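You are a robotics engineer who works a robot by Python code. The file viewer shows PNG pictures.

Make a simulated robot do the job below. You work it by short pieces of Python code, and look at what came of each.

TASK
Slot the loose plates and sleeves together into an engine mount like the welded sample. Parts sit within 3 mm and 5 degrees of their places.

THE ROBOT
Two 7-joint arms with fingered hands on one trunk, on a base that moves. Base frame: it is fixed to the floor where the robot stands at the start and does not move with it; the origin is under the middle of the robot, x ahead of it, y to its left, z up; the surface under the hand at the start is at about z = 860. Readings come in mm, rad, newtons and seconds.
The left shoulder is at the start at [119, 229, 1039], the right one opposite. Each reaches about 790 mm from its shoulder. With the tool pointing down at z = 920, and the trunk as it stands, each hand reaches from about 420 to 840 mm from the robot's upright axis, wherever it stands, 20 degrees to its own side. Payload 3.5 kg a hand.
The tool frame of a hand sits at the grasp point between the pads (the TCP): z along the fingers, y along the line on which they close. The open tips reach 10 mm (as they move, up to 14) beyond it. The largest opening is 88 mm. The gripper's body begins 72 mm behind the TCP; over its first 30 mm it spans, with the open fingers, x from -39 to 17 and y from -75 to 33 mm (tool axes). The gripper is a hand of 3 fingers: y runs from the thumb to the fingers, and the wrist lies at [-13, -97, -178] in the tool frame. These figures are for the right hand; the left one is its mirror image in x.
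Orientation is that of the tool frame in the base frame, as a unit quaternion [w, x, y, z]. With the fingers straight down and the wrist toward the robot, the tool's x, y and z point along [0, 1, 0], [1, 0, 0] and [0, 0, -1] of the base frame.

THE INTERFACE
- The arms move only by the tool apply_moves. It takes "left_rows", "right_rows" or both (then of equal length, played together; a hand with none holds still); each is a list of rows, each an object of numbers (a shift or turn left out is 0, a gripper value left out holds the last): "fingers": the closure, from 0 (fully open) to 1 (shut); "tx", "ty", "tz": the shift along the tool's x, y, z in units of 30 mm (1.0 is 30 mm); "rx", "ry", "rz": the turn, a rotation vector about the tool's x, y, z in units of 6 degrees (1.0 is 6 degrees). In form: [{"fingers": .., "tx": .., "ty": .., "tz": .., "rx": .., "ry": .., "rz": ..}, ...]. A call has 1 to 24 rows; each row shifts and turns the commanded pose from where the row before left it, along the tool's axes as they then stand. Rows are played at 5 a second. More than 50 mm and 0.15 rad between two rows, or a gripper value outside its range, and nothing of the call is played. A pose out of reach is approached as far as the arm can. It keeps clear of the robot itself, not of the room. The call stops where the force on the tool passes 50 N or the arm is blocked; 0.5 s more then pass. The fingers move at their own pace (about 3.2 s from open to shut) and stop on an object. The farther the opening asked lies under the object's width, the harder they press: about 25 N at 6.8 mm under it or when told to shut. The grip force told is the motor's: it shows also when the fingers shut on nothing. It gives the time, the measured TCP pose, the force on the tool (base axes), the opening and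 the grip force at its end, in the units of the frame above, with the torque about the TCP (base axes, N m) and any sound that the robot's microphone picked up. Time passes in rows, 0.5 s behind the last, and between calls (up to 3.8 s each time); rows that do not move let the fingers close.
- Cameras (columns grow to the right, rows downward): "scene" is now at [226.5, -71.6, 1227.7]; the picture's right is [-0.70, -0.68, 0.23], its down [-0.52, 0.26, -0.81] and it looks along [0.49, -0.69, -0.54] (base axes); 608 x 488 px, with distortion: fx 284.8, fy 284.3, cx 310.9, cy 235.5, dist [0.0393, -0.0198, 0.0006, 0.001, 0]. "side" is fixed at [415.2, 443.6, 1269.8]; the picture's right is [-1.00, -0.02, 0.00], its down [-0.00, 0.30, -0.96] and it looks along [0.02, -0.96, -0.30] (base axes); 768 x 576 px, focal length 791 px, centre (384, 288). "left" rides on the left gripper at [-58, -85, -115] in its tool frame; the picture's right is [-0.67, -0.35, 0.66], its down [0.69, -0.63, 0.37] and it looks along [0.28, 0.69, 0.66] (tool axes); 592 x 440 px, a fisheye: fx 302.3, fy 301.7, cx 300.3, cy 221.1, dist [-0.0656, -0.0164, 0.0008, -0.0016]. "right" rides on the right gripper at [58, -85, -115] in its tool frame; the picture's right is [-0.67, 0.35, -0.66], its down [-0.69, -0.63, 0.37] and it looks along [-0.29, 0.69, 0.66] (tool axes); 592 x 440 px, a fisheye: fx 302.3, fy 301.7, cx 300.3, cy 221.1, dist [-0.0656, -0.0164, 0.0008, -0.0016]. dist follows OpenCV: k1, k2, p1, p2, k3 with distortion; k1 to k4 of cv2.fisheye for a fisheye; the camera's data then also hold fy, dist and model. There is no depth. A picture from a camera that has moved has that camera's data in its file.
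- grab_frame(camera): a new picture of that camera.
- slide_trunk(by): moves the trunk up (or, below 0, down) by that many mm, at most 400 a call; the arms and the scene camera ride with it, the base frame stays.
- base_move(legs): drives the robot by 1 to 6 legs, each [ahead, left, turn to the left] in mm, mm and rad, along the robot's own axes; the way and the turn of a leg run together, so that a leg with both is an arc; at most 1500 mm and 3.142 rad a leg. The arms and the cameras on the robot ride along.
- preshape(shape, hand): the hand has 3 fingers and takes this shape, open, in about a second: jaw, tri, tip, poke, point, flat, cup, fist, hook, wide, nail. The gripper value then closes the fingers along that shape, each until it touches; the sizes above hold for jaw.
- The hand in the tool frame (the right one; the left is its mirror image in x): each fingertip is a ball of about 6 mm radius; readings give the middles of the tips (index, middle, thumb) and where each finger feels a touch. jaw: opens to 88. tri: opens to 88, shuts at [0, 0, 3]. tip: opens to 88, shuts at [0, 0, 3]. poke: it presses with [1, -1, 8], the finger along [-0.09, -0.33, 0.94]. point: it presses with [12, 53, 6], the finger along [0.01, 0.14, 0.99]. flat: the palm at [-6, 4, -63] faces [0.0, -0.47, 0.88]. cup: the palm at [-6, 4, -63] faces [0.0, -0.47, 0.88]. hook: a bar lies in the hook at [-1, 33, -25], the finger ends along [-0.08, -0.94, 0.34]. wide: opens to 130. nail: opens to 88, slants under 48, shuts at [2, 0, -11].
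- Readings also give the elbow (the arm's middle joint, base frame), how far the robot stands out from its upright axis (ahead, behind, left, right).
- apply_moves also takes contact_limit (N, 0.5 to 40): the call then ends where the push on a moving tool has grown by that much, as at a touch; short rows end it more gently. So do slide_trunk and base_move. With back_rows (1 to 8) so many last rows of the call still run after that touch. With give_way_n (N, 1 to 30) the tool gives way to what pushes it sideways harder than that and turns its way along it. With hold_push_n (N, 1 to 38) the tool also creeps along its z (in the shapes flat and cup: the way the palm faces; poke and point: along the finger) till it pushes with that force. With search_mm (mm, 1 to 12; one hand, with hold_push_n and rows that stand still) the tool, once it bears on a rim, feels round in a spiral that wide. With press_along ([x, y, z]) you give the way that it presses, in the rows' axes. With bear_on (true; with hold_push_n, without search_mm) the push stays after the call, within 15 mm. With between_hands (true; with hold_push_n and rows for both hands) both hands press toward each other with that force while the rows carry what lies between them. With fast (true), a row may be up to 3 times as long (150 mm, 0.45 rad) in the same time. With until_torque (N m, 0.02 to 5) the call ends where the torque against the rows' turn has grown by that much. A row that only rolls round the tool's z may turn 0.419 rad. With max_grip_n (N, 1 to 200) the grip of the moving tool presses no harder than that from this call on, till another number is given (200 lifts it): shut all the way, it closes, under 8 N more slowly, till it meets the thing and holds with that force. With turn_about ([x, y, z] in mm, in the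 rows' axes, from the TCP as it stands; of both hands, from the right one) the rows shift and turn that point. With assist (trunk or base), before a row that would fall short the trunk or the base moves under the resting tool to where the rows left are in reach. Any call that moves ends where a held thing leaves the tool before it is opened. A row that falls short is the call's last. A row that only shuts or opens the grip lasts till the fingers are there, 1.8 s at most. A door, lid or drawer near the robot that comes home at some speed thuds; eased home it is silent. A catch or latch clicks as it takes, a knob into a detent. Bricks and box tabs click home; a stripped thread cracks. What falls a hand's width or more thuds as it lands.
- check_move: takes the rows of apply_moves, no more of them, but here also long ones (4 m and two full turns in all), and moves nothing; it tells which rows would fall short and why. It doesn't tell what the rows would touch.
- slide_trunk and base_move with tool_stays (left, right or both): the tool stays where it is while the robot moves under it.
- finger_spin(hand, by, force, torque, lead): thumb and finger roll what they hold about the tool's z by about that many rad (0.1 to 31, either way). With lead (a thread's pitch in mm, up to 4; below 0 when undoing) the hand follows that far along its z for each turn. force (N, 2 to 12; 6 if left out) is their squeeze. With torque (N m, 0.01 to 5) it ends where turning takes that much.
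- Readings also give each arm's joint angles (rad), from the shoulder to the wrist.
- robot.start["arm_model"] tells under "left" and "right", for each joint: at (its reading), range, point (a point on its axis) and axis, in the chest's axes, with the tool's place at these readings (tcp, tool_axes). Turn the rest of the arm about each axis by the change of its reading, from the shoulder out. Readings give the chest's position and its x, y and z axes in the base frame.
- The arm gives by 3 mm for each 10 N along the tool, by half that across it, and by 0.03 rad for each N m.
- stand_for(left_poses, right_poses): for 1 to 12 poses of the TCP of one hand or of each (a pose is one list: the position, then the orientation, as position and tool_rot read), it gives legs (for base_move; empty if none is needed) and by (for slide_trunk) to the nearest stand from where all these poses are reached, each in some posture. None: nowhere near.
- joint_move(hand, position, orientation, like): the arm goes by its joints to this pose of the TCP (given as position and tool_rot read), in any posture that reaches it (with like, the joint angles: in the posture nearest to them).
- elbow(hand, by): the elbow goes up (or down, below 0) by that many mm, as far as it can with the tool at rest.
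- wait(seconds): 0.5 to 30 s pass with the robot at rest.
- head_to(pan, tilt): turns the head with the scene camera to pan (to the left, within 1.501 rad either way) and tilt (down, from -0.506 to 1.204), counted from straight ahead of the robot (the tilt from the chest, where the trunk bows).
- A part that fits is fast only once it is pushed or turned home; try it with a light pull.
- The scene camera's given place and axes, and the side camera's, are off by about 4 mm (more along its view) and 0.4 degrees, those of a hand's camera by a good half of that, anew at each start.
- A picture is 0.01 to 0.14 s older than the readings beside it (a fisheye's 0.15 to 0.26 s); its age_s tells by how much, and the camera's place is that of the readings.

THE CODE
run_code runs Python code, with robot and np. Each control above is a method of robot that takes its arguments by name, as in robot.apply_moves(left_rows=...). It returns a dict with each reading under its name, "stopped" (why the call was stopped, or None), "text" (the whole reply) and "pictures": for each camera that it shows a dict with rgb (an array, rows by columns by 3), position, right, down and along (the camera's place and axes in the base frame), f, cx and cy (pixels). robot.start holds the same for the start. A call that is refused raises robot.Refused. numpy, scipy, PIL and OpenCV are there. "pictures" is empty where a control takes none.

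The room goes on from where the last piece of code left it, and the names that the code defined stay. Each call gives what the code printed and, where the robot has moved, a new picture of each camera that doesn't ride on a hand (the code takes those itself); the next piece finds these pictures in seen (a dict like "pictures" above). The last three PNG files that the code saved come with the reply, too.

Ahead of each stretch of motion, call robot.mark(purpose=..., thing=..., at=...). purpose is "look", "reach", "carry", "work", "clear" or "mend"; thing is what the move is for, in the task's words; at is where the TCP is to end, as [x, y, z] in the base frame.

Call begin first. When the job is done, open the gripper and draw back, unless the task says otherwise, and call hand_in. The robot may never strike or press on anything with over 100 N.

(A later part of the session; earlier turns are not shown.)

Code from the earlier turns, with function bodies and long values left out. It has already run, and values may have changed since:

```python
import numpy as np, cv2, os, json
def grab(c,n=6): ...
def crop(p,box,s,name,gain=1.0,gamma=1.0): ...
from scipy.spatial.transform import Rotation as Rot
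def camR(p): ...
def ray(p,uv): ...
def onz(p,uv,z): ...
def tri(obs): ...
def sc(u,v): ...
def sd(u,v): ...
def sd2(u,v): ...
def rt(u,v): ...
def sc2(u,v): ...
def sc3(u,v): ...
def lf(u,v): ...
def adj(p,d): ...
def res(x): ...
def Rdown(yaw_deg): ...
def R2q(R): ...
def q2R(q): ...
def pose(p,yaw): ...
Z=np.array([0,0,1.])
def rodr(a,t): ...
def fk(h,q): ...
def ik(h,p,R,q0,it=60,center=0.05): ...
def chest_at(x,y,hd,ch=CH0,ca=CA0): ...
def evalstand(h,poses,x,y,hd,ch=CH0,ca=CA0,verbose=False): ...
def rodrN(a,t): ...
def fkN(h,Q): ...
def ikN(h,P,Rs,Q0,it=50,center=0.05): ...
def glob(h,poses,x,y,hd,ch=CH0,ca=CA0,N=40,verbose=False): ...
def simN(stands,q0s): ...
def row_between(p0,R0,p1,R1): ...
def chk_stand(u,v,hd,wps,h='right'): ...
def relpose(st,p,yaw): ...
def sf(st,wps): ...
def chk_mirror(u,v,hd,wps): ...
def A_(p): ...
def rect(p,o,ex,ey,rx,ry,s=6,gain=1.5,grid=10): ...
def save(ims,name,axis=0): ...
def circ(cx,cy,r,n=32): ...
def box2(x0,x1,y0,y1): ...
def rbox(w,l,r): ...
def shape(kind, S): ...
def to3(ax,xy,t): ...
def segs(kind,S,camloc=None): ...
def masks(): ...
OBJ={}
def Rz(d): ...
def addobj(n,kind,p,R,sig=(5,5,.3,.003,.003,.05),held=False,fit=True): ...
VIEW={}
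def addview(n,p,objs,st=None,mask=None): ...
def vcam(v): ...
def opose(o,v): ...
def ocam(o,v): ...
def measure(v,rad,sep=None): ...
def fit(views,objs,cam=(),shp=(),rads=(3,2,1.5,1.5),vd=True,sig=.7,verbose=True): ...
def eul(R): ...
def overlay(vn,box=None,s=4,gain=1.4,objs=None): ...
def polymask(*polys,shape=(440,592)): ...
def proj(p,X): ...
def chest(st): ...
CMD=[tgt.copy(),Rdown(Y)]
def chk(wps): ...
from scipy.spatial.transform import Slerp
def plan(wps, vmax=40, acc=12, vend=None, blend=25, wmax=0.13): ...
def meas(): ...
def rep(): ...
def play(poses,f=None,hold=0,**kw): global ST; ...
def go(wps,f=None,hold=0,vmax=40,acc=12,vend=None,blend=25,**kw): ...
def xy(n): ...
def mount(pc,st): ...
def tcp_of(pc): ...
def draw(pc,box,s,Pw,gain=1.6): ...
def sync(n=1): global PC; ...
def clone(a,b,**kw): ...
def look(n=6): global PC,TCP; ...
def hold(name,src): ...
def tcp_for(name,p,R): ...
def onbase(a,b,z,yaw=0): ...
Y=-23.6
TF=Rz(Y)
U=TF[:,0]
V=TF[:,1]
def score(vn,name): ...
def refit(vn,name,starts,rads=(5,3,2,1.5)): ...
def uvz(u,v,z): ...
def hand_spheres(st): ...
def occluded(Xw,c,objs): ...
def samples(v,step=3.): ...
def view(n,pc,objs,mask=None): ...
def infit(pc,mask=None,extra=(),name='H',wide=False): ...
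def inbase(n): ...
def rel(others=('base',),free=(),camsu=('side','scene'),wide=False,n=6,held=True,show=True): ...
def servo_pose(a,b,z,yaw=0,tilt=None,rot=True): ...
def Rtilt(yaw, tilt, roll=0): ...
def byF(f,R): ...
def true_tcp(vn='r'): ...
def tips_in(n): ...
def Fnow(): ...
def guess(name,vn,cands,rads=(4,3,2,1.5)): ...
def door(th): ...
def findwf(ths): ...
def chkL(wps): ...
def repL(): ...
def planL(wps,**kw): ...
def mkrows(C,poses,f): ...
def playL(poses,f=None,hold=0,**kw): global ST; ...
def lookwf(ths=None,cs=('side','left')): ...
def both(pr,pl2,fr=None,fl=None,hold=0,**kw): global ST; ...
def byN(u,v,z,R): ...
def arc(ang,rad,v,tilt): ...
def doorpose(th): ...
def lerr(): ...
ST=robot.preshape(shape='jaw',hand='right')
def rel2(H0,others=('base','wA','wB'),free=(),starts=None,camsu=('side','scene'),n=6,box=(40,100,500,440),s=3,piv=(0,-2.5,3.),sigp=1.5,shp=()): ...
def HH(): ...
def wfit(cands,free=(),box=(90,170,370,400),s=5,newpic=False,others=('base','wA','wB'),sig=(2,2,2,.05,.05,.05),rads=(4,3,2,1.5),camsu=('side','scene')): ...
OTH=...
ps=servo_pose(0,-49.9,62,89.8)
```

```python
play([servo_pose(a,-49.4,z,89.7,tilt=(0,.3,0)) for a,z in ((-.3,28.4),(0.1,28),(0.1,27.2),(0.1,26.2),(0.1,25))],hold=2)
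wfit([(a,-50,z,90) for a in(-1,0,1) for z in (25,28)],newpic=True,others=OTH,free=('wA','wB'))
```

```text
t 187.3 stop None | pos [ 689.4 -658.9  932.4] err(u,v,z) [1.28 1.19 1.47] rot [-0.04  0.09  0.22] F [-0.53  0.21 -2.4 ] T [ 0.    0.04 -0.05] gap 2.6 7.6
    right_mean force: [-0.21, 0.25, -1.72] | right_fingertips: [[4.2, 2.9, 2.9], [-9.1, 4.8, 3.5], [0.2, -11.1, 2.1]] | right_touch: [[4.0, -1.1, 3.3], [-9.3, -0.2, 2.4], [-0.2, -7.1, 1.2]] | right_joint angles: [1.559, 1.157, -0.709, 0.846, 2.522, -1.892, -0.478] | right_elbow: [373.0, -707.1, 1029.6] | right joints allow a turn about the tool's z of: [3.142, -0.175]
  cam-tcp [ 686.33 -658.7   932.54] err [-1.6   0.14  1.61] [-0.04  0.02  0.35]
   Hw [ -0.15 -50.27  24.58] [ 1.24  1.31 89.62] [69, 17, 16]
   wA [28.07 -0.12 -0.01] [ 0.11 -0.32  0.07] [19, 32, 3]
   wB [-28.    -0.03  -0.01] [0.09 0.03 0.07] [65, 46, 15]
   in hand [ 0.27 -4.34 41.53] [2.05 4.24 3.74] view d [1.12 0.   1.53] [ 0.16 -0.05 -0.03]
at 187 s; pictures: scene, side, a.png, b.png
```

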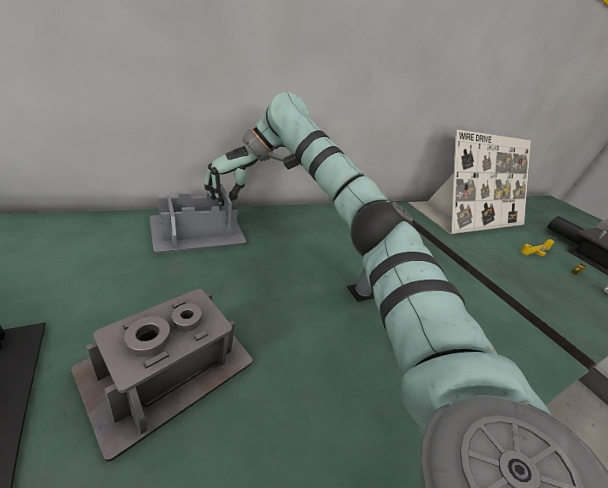

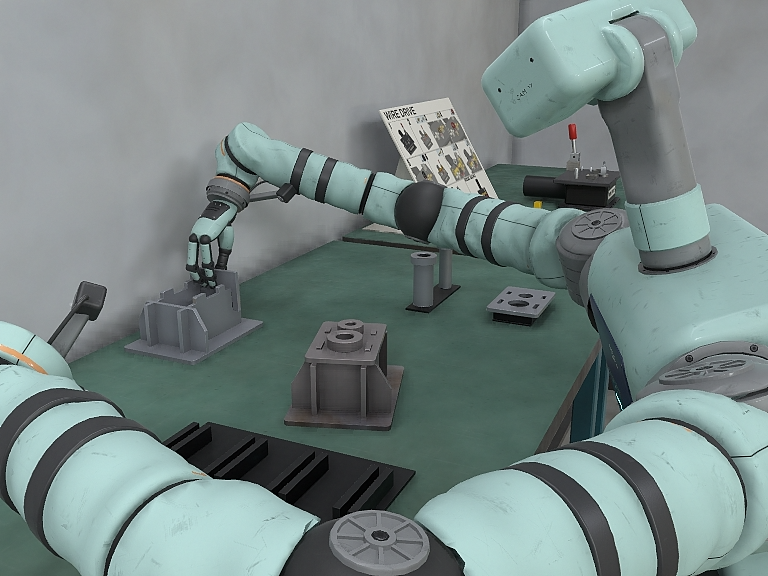

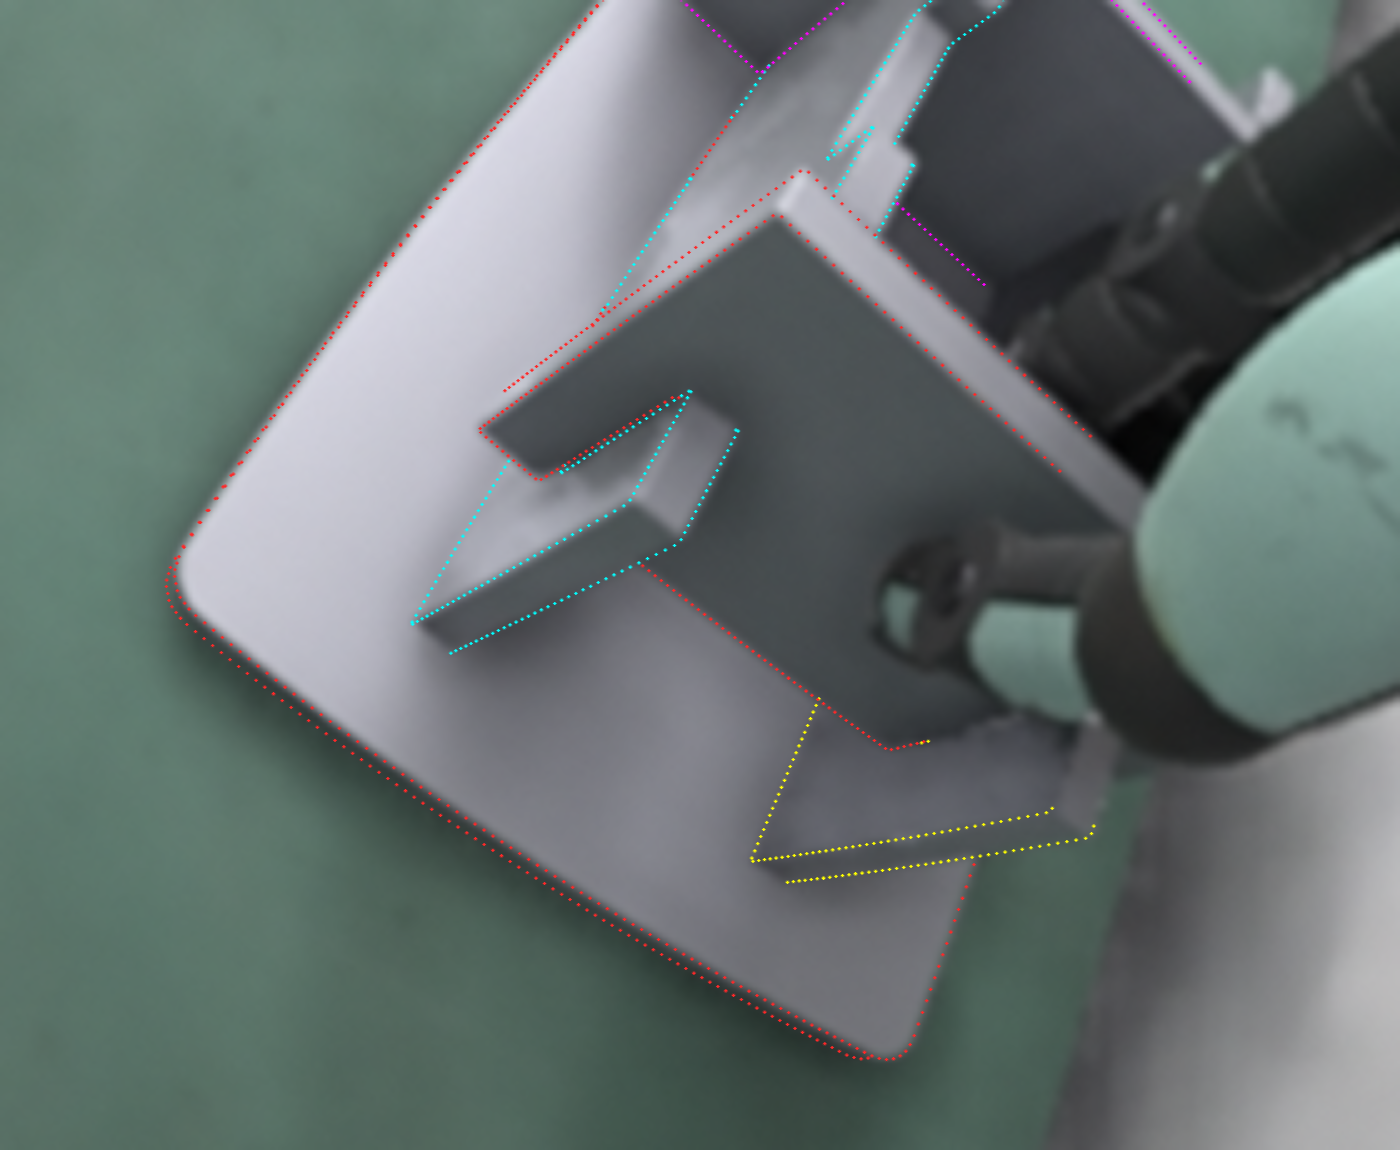

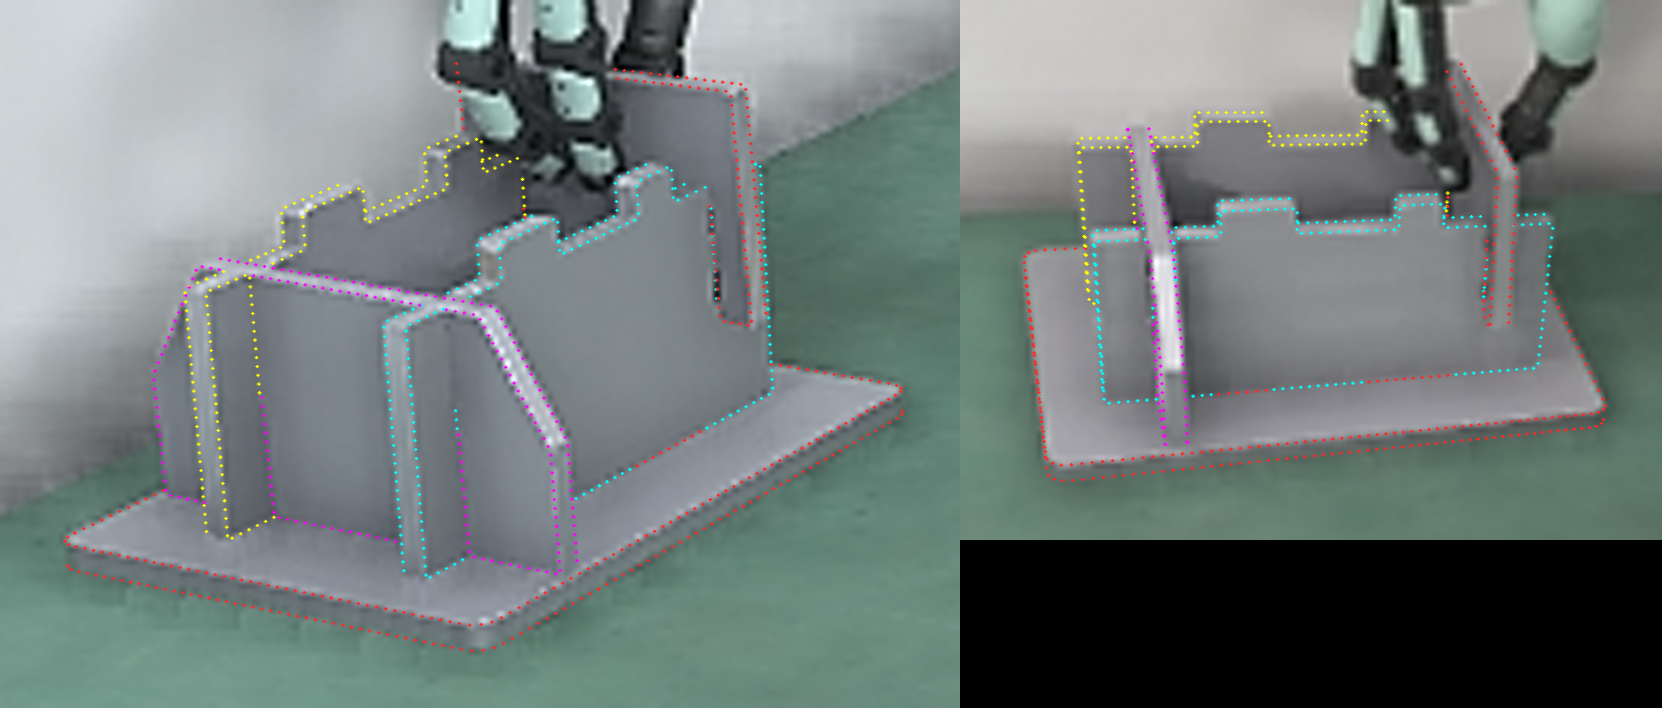

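```python
ps=[servo_pose(0,-50.0,z,89.7,tilt=(-.5,.2,0)) for z in (23.5,21,18,14.5,11,8,5.5,3.5,2,1,0.1,-.7,-1.3)]
robot.mark(purpose='work',thing='plain cross plate',at=[float(x) for x in ps[-1][0]])
play(ps,hold=2,contact_limit=7)
wfit([(0,-50,z,90) for z in (0,2,5)],free=('wA','wB','cG'),newpic=True,others=OTH,box=(90,100,400,400))
```

```text
t 190.5 stop None | pos [ 687.6 -659.9  906.8] err(u,v,z) [ 0.65 -0.13  1.74] rot [-0.11  0.21  0.22] F [-0.14  1.57  1.  ] T [-0.01  0.03 -0.02] gap 2.7 7.7
    right_mean force: [1.32, 1.0, -0.22] | right_fingertips: [[6.0, 1.5, 2.8], [-9.1, 4.8, 3.5], [0.2, -11.1, 2.1]] | right_touch: [[4.7, -1.3, 2.8], [-9.7, -0.2, 2.3], [-0.1, -6.7, 3.0]] | right_joint angles: [1.475, 1.168, -0.679, 0.904, 2.491, -1.812, -0.531] | right_elbow: [366.6, -713.6, 1014.1] | right joints allow a turn about the tool's z of: [3.316, -0.349]
  cam-tcp [ 685.88 -659.06  907.27] err [-1.26 -0.06  2.2 ] [-0.2   0.25  0.22]
   Hw [  0.26 -50.36   0.46] [-0.37 -0.13 89.58] [52, 18, 13]
   wA [28.11 -0.22 -0.01] [ 0.18 -0.15  0.06] [13, 33, 4]
   wB [-27.95  -0.2   -0.02] [0.25 0.09 0.06] [95, 41, 17]
   cG [ 0.15 49.03  0.24] [ 0.06  0.49 89.13] [51, 44, 13]
   in hand [ 0.15 -4.3  40.36] [1.25 3.45 3.72] view d [ 1.61 -0.12  0.41] [ 0.1  -0.03 -0.08]
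at 191 s; pictures: scene, side, a.png, b.png
```

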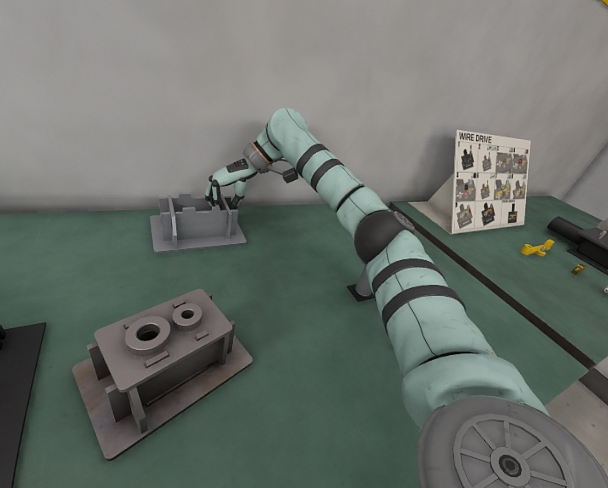

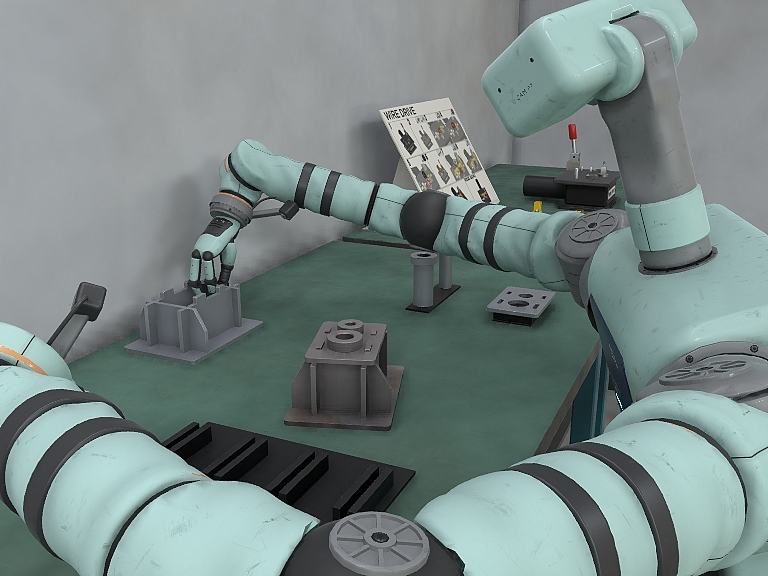

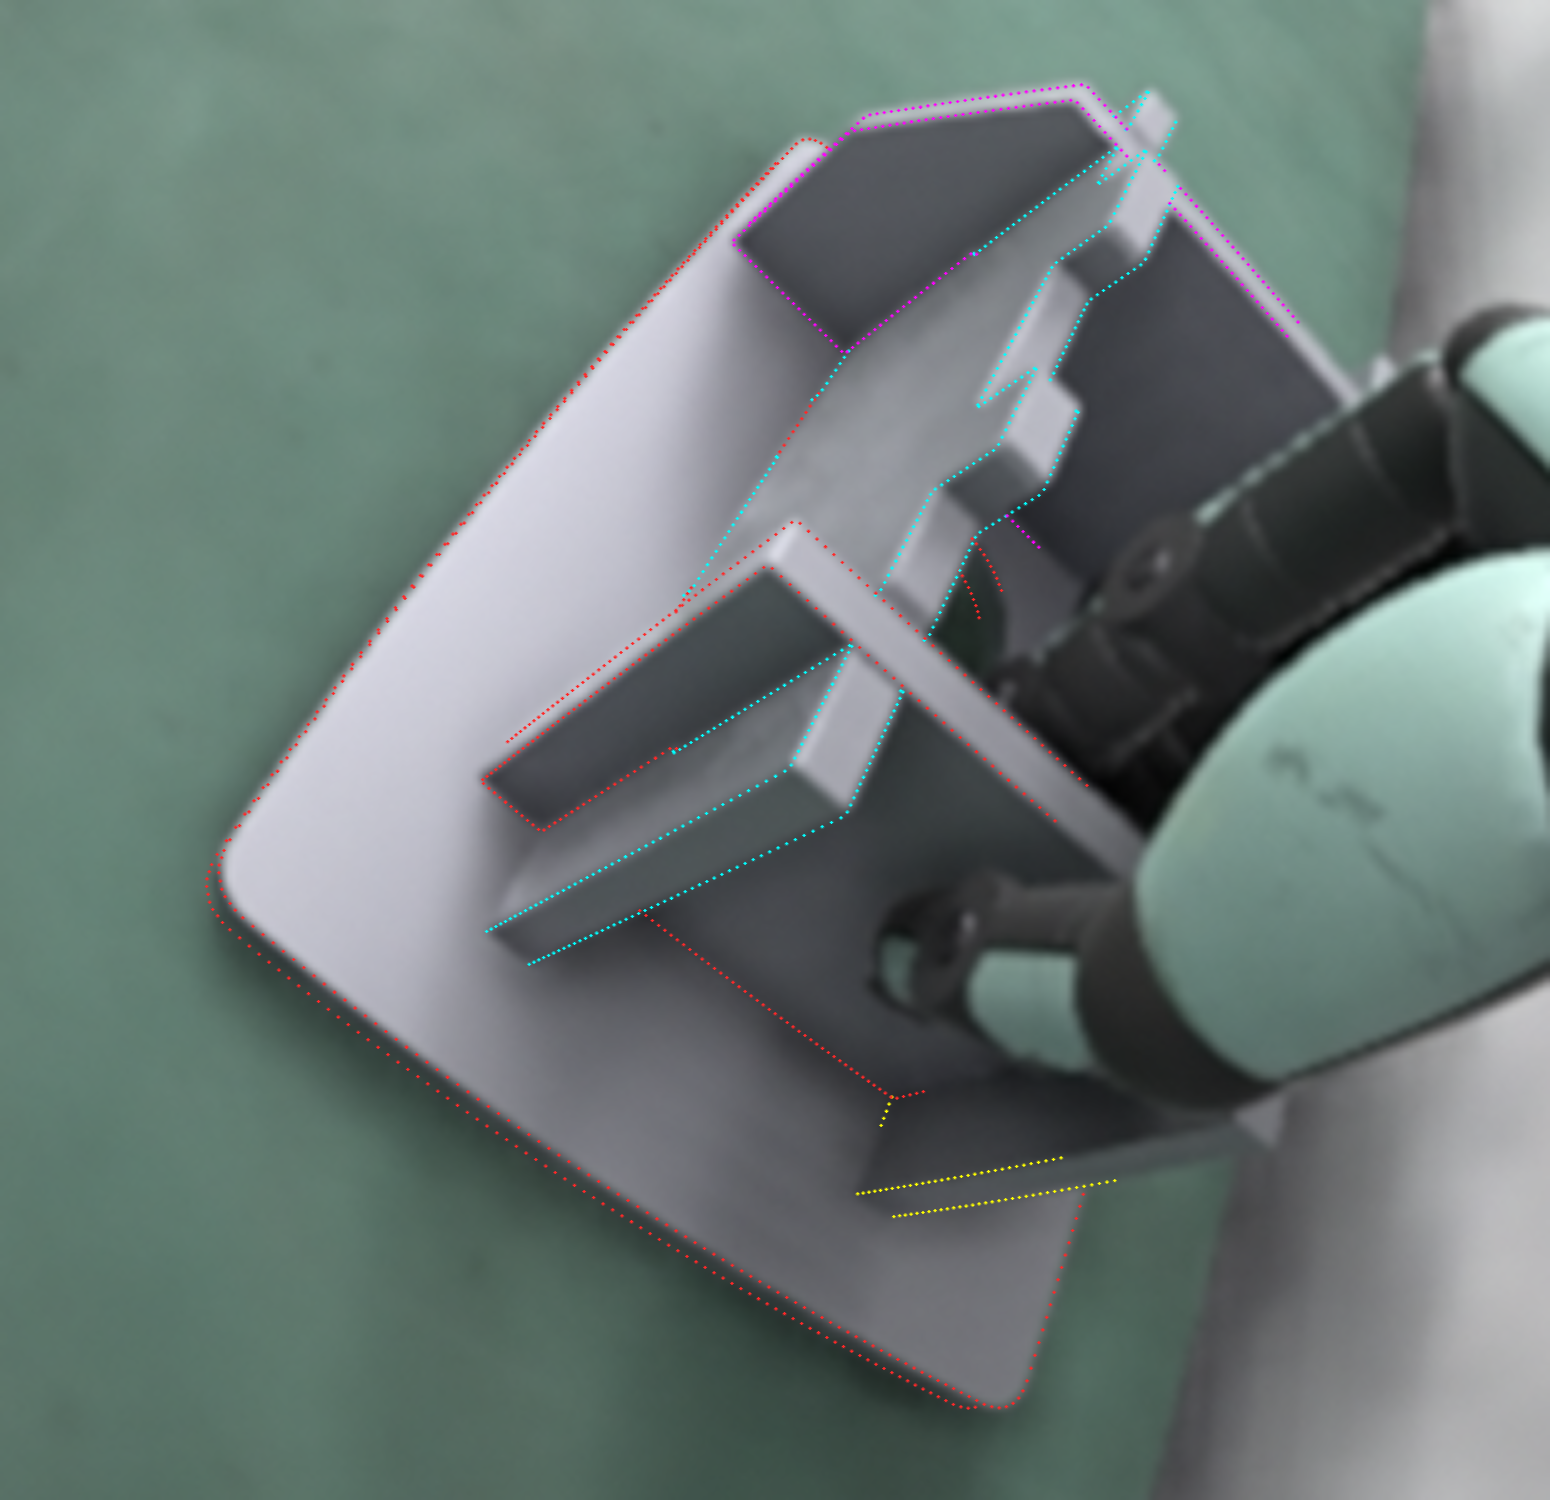

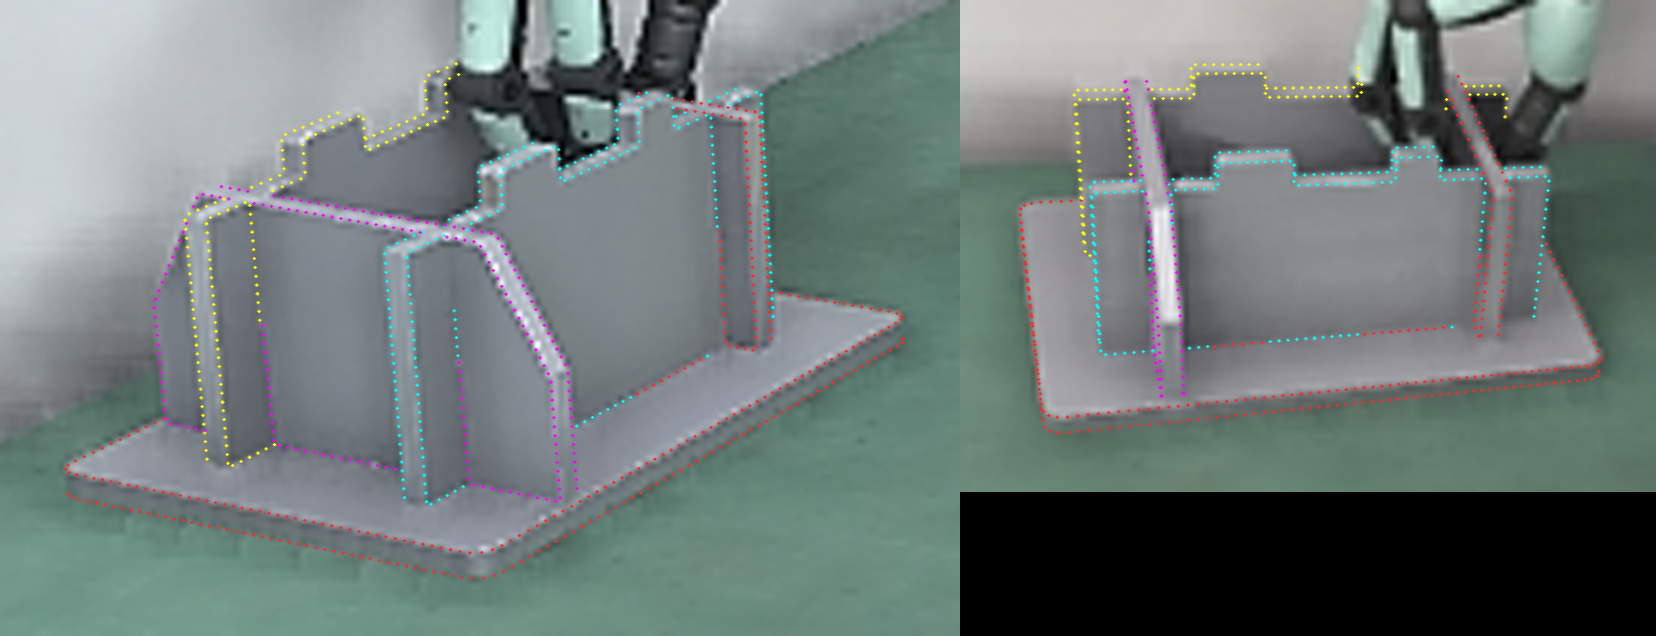

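```python
o=OBJ['Hw']; addobj('cP','plain',o['p'].copy(),o['R'].copy(),(.3,.5,.3,.01,.01,.01))
def pose7(p,R):
    R=Rdown(R) if np.isscalar(R) else R; q=Rot.from_matrix(R).as_quat(); return [float(x) for x in p]+[float(q[3]),float(q[0]),float(q[1]),float(q[2])]
print({n:(OBJ[n]['p'],OBJ[n]['p']@TF,eul(OBJ[n]['R'])) for n in ('top','big','small')})
tp=OBJ['top']['p']; bg=OBJ['big']['p']; sm=OBJ['small']['p']
L=[pose7(tp+Z*0,Y),pose7(tp+Z*60,Y),pose7(onbase(0,0,66)[0],Y),pose7(onbase(0,0,100)[0],Y),pose7(bg,Y),pose7(bg+Z*80,Y),pose7(sm,Y-30),pose7(sm+Z*80,Y-30),pose7(onbase(0,20,165)[0],Y+30),pose7(onbase(0,20,76)[0],Y+30),pose7(onbase(0,-22,165)[0],Y-30),pose7(onbase(0,-22,76)[0],Y-30)]
r=robot.stand_for(right_poses=L); print(r['text'])
p0,R0=CMD[0].copy(),CMD[1].copy()
rows=[];p,R=CMD
for q,yw in [(p0+Z*60,R0),(uvz(700,-450,980),Rdown(Y+30)),(tp+Z*50,Rdown(Y)),(tp,Rdown(Y))]:
    rows.append(row_between(p,R,q,yw)); p,R=q,yw
print(robot.check_move(right_rows=rows)['text'])
print({k:v for k,v in ST.items() if k not in('pictures','text')})
```

```text
{'top': (array([ 224.83, -735.34,  881.12]), array([ 500.42, -583.83,  881.12]), array([ -0. ,   0. , -23.6])), 'big': (array([ 377.93, -757.47,  946.  ]), array([ 649.58, -542.82,  946.  ]), array([-0.09, -0.07,  0.  ])), 'small': (array([ 338.12, -849.15,  945.8 ]), array([ 649.8 , -642.77,  945.8 ]), array([-0.05,  0.  , -0.  ]))}
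legs: [[0.0, 0.0, 0.262]]
by: 0.0
right hand would fall short: row 4 (row 4: joint 4 at its end (1 is at the shoulder); short by 40.0 mm and 0.0 rad; the last pose is in reach with the trunk moved by -50.0 mm; with assist the robot looks for a place from which the rows are in reach)
right fingertips at the last pose, as now bent (base frame): [[230.0, -731.0, 878.0], [227.0, -746.0, 878.0], [216.0, -732.0, 879.0]]
{'stopped': None, 'time_s': 190.5, 'left_position': [688.7, -165.2, 977.1], 'left_tool_rot': [0.258, 0.737, 0.487, -0.391], 'left_wrist_force': [0.9, -0.9, -1.0], 'left_mean force': [-0.04, 0.04, -0.18], 'left_ft_torque': [-0.03, -0.03, -0.01], 'left_finger_gap': 27.8, 'left_grip_force': 0.1, 'left_shape': 'jaw', 'left_fingertips': [[-4.6, 20.4, 3.7], [9.2, 20.6, 4.1], [0.2, -22.6, 2.4]], 'left_joint angles': [1.618, 1.286, -1.105, 1.555, -0.997, 0.848, -3.0], 'left_elbow': [418.8, 182.5, 1047.5], 'right_position': [687.6, -659.9, 906.8], 'right_tool_rot': [0.02, 0.239, 0.97, 0.029], 'right_wrist_force': [0.5, 1.5, 1.0], 'right_mean force': [1.32, 1.0, -0.22], 'right_ft_torque': [0.0, 0.03, -0.02], 'right_finger_gap': 2.7, 'right_grip_force': 7.7, 'right_shape': 'jaw', 'right_fingertips': [[6.0, 1.5, 2.8], [-9.1, 4.8, 3.5], [0.2, -11.1, 2.1]], 'right_touch': [[4.7, -1.3, 2.8], [-9.7, -0.2, 2.3], [-0.1, -6.7, 3.0]], 'right_joint angles': [1.475, 1.168, -0.679, 0.904, 2.491, -1.812, -0.531], 'right_elbow': [366.6, -713.6, 1014.1], "right joints allow a turn about the tool's z of": [3.316, -0.349], 'trunk travel left (down, up)': [-106.0, 349.0], 'robot x, y, heading': [51.1, -246.5, -0.081], 'stands out': [696.0, 250.0, 520.0, 526.0], 'chest position': [121.8, -248.4, 1016.4], 'chest axes': [[0.9453, -0.0758, -0.3172], [0.0799, 0.9968, 0.0], [0.3162, -0.0253, 0.9484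]], 'head pan, tilt': [-0.829, 0.365]}
at 191 s; pictures: scene, side
```

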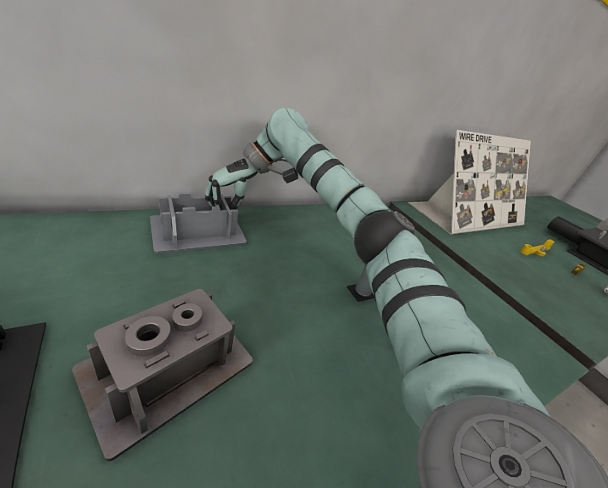

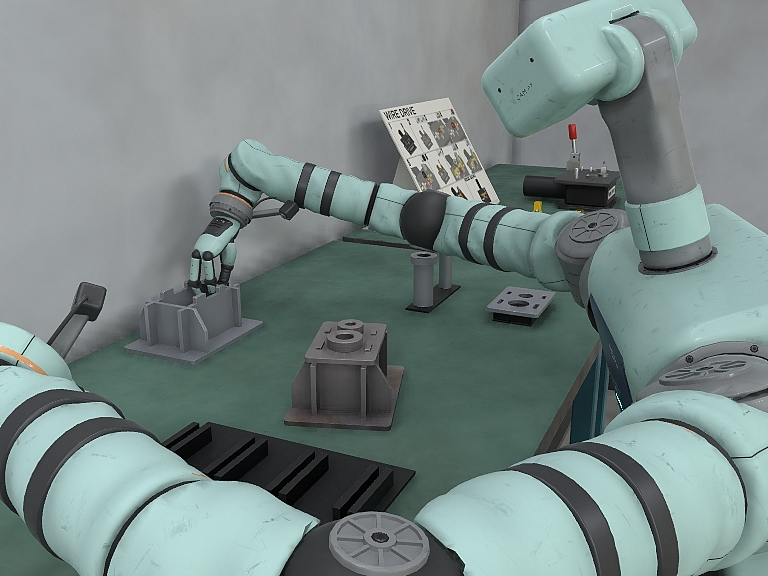

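```python
def seq(d):
    o=lambda *a: onbase(*a)[0]
    W_=[(uvz(700,-450,990),Y+30),(tp+Z*50,Y),(tp-Z*8,Y),(tp+Z*60,Y),(uvz(700,-400,975),Y),(o(0,0,100),Y),(o(0,0,58),Y),(o(0,0,110),Y),(bg+Z*40,Y),(bg-Z*3,Y),(bg+Z*80,Y),(o(0,20,165),Y+45),(o(0,20,74),Y+45),(o(0,20,120),Y+45),(sm+Z*40,Y),(sm-Z*3,Y),(sm+Z*80,Y),(o(0,-22,170),Y-30),(o(0,-22,74),Y-30)]
    return [(p0+Z*60,R0)]+[(p-d,y) for p,y in W_]
for du,dv in ((0,0),(-40,0),(-70,0),(-100,0),(-40,40),(-60,40),(-30,70),(0,70),(-60,70)):
    print(du,dv,chk(seq(U*du+V*dv))[:400])
```

```text
0 0 right hand would fall short: row 4, 5, 19, 20 (row 4: joint 4 at its end (1 is at the shoulder); short by 48.0 mm and 0.0 rad; another posture of the arm reaches the last pose; with assist the robot looks for a place from which the rows are in reach)
-40 0 right hand would fall short: row 7, 8, 9, 13, 14, 15, 19, 20 (row 7: joint 2 at its end (1 is at the shoulder); short by 31.0 mm and 0.0 rad; another posture of the arm reaches the last pose; with assist the robot looks for a place from which the rows are in reach)
-70 0 right hand would fall short: row 13, 14, 15, 16, 19, 20 (row 13: joint 2 at its end (1 is at the shoulder); short by 83.0 mm and 0.175 rad; another posture of the arm reaches the last pose; with assist the robot looks for a place from which the rows are in reach)
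-100 0 right hand would fall short: row 13, 14, 15, 19 (row 13: the arm is stretched; short by 35.0 mm and 0.07 rad; another posture of the arm reaches the last pose; with assist the robot looks for a place from which the rows are in reach)
-40 40 every row is in reach
-60 40 every row is in reach
-30 70 right hand would fall short: row 13, 14, 15, 19, 20 (row 13: joint 2 at its end (1 is at the shoulder); short by 22.0 mm and 0.052 rad; another posture of the arm reaches the last pose; with assist the robot looks for a place from which the rows are in reach)
0 70 every row is in reach
-60 70 right hand would fall short: row 13, 14, 15, 19, 20 (row 13: joint 2, 5 at its end (1 is at the shoulder); short by 59.0 mm and 0.122 rad; another posture of the arm reaches the last pose; with assist the robot looks for a place from which the rows are in reach)
at 191 s; pictures: scene, side
```

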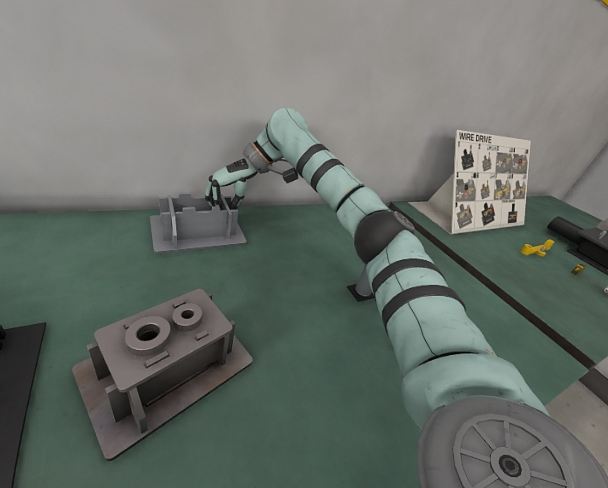

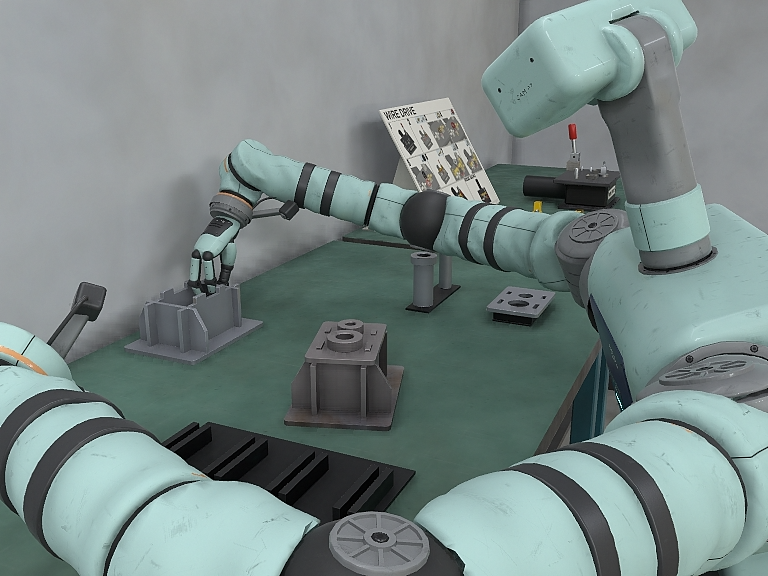

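```python
for du,dv in ((0,90),(0,110),(-15,80),(-15,100),(-15,120),(-30,90),(-30,110),(-45,55),(-45,90),(-50,40),(-80,40)):
    print(du,dv,chk(seq(U*du+V*dv))[:150])
cp,cR=chest(ST)
def margins(d,dz=0):
    q=np.array(ST['right_joint angles']); out=[]; pp,RR=CMD
    for p,y in seq(d):
        R=Rdown(y) if np.isscalar(y) else y; sl=Slerp([0,1],Rot.from_matrix([RR,R]))
        for t in np.linspace(0,1,6)[1:]:
            q,e,m,el=ik('right',cR.T@(pp+(p-pp)*t-cp),cR.T@sl(t).as_matrix(),q,it=15)
        pp,RR=p,R; out.append((np.round(q,2),round(e,1),round(m,2),np.round((cR@el+cp+d)@TF)))
    return out
for x in margins(U*-15+V*100): print(*x)
```

```text
0 90 every row is in reach
0 110 every row is in reach
-15 80 right hand would fall short: row 13, 19 (row 13: joint 2 at its end (1 is at the shoulder); short by 3.0 mm and 0.0 rad; another posture of the arm re
-15 100 every row is in reach
-15 120 every row is in reach
-30 90 right hand would fall short: row 19 (row 19: joint 2 at its end (1 is at the shoulder); short by 12.0 mm and 0.017 rad; another posture of the arm rea
-30 110 right hand would fall short: row 19 (row 19: joint 2 at its end (1 is at the shoulder); short by 4.0 mm and 0.0 rad; another posture of the arm reache
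-45 55 right hand would fall short: row 13, 14, 15, 19, 20 (row 13: joint 2 at its end (1 is at the shoulder); short by 42.0 mm and 0.087 rad; another postur
-45 90 right hand would fall short: row 19, 20 (row 19: joint 2 at its end (1 is at the shoulder); short by 28.0 mm and 0.035 rad; another posture of the arm
-50 40 right hand would fall short: row 13, 14, 15, 19, 20 (row 13: joint 2 at its end (1 is at the shoulder); short by 53.0 mm and 0.122 rad; another postur
-80 40 right hand would fall short: row 13 (row 13: the arm is stretched; short by 10.0 mm and 0.017 rad; another posture of the arm reaches the last pose; w
[ 1.55  1.02 -0.27  0.77  2.31 -2.19 -0.3 ] 0.0 0.56 [ 618. -367. 1018.]
[-0.05  1.44  1.04  1.77  2.27 -1.96  0.57] 0.0 0.59 [ 408. -578.  989.]
[-0.68  0.78  1.63  2.14  2.23 -1.94  0.61] 0.0 0.38 [ 180. -562.  931.]
[-0.59  0.65  1.48  2.19  2.07 -1.88  0.51] 0.0 0.33 [ 173. -542.  888.]
[-0.73  0.79  1.65  2.12  2.25 -1.9   0.6 ] 0.0 0.39 [ 176. -565.  947.]
[-0.15  1.54  0.99  2.05  1.98 -1.9   1.32] 0.0 0.46 [ 410. -577. 1017.]
[-0.62  2.49  0.76  1.21  2.18 -1.01  0.91] 0.0 0.07 [ 532. -405. 1168.]
[-0.69  2.49  0.75  1.27  2.09 -0.9   0.95] 0.0 0.08 [ 538. -407. 1158.]
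[-0.64  2.48  0.82  1.19  2.18 -1.06  0.91] 0.0 0.08 [ 532. -407. 1167.]
[-0.34  1.28  1.37  1.87  2.11 -2.07  0.93] 0.0 0.64 [ 342. -592.  972.]
[-0.33  1.18  1.28  1.94  1.99 -1.96  0.86] 0.0 0.57 [ 327. -590.  946.]
[-0.4   1.37  1.48  1.79  2.2  -2.13  0.97] 0.0 0.66 [ 351. -593. 1002.]
[-0.86  2.57  1.17  0.67  2.84 -1.43 -0.17] 5.2 0.0 [ 556. -380. 1142.]
[-1.01  2.47  1.21  0.93  2.69 -1.12 -0.25] 0.0 0.09 [ 555. -411. 1117.]
[-0.94  2.5   1.23  0.83  2.72 -1.27 -0.19] 0.0 0.07 [ 555. -400. 1129.]
[-0.3   1.29  1.42  1.52  2.07 -2.1   0.59] 0.0 0.77 [ 348. -591.  972.]
[-0.28  1.19  1.34  1.58  1.99 -2.    0.52] 0.0 0.87 [ 336. -588.  945.]
[-0.35  1.39  1.5   1.43  2.15 -2.17  0.63] 0.0 0.69 [ 358. -592. 1002.]
[-0.59  2.57  0.83  0.99  2.22 -1.5   1.48] 34.2 0.0 [ 534. -383. 1179.]
[-0.67  2.57  0.73  1.2   2.06 -1.24  1.6 ] 8.9 0.0 [ 543. -385. 1164.]
at 191 s; pictures: scene, side
```

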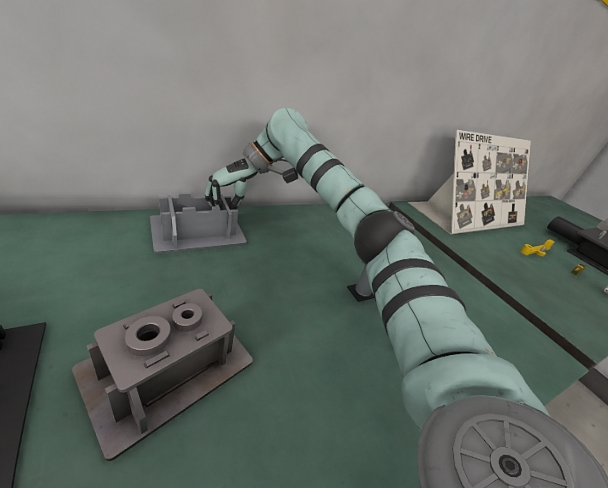

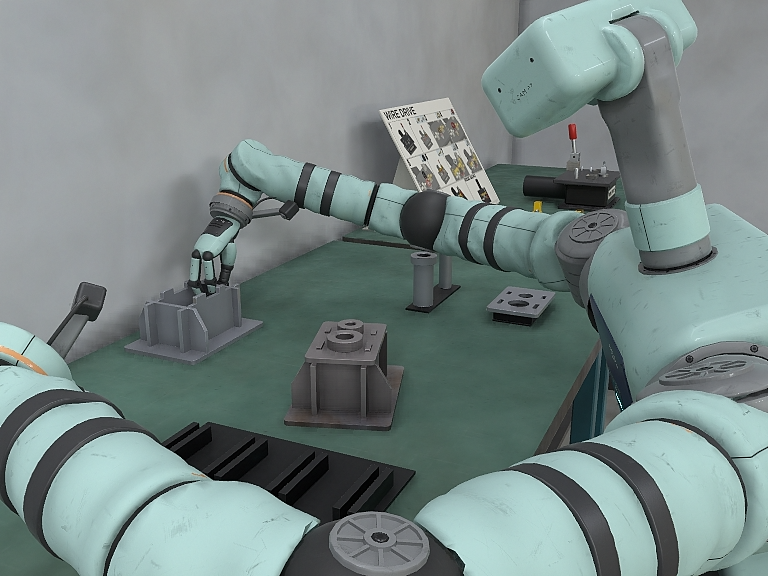

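```python
d=U*-8+V*110
mid=uvz(680,-440,985)
wps=[(p0+Z*58,R0),(p0+Z*72-U*45-V*20,Y+72),(mid,Y+15)]
r=chk(wps); print(r)
hd=ST['robot x, y, heading'][2]; leg=[float(d[0]*np.cos(hd)+d[1]*np.sin(hd)),float(-d[0]*np.sin(hd)+d[1]*np.cos(hd)),0.0]; print(leg)
if r.startswith('every'):
    play([(p0-Z*0.9+V*.3+U*.2,R0)],hold=2)
    robot.mark(purpose='clear',thing='plain cross plate',at=[float(x) for x in p0+Z*58])
    play([(p0+Z*1.2+V*.3,R0)],f=0.72,hold=2)
    P=plan(wps,34,8,8,20)
    k=next(i for i,(p,R) in enumerate(P) if p[2]>p0[2]+52)
    robot.mark(purpose='reach',thing='top plate',at=[float(x) for x in tp-Z*2])
    play(P,f={k+2:0.0})
    ASM=['base','wA','wB','cG','cP']
    p=look()
    for c in ('side','scene'): view(c,grab(c,6),ASM); VIEW[c]['sig']=np.r_[.5,.5,.5,.002,.002,.002]*(.6 if c=='side' else 1.5)
    view('r',p,ASM); fit(['r','side','scene'],['cG','cP'],rads=(3,2,1.5),verbose=False)
    for n in ASM[1:]: print(n,*inbase(n))
    save([overlay(c,s=6) for c in ('side','scene')],'b.png',1); save(grab('left',1)['rgb'],'a.png')
```

```text
every row is in reach
[28.172129410245482, 106.6317547660751, 0.0]
t 191.2 stop None | pos [ 688.  -659.8  906.3] err(u,v,z) [ 0.78 -0.18  2.14] rot [-0.22  0.2   0.11] F [-0.21  0.23  2.1 ] T [-0.03  0.02 -0.03] gap 2.8 7.7
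    right_mean force: [-0.46, 0.29, 2.43] | right_fingertips: [[6.0, 1.5, 2.8], [-9.1, 4.8, 3.5], [0.2, -11.1, 2.1]] | right_touch: [[5.2, -0.3, 3.2], [-9.8, -0.4, 2.4], [0.1, -6.5, 3.2]] | right_joint angles: [1.478, 1.161, -0.681, 0.895, 2.487, -1.812, -0.534] | right_elbow: [365.9, -711.7, 1014.6] | right joints allow a turn about the tool's z of: [3.316, -0.349]
t 192.7 stop None | pos [ 687.7 -659.5  906.6] err(u,v,z) [ 0.58 -0.03  0.34] rot [-0.22  0.19  0.22] F [ 0.22 -0.01 -0.2 ] T [-0.01  0.02 -0.04] gap 22.6 0.1
    right_mean force: [0.02, -0.29, 0.31] | right_fingertips: [[5.7, 17.2, 3.3], [-9.6, 17.6, 4.4], [-0.1, -19.2, 2.4]] | right_joint angles: [1.477, 1.166, -0.679, 0.904, 2.489, -1.812, -0.531] | right_elbow: [363.8, -708.2, 1012.6] | right joints allow a turn about the tool's z of: [3.316, -0.349]
t 196.1 stop None | pos [ 445.9 -674.2  985.8] err(u,v,z) [-1.48  0.7   0.8 ] rot [0.2  0.16 0.  ] F [ 0.03 -0.31  0.2 ] T [-0.01 -0.   -0.01] gap 80.6 0.1
    right_fingertips: [[4.7, 50.5, 1.8], [-10.7, 49.9, 3.5], [-0.1, -50.1, 0.9]] | right_joint angles: [1.276, 2.424, -0.81, 2.26, 2.189, -1.016, 0.791] | right_elbow: [62.6, -720.1, 1181.6] | right joints allow a turn about the tool's z of: [1.745, -1.047]
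  cam-tcp [ 445.14 -674.52  985.95] err [-2.05  0.11  0.95] [0.06 0.19 0.04]
wA [28.11 -0.22 -0.01] [ 0.18 -0.15  0.06]
wB [-27.95  -0.2   -0.02] [0.25 0.09 0.06]
cG [ 0.1  48.92  0.17] [ 0.1   0.65 89.22]
cP [  0.3  -50.38   0.47] [-0.29 -0.07 89.68]
at 199 s; pictures: scene, side, b.png, a.png
```

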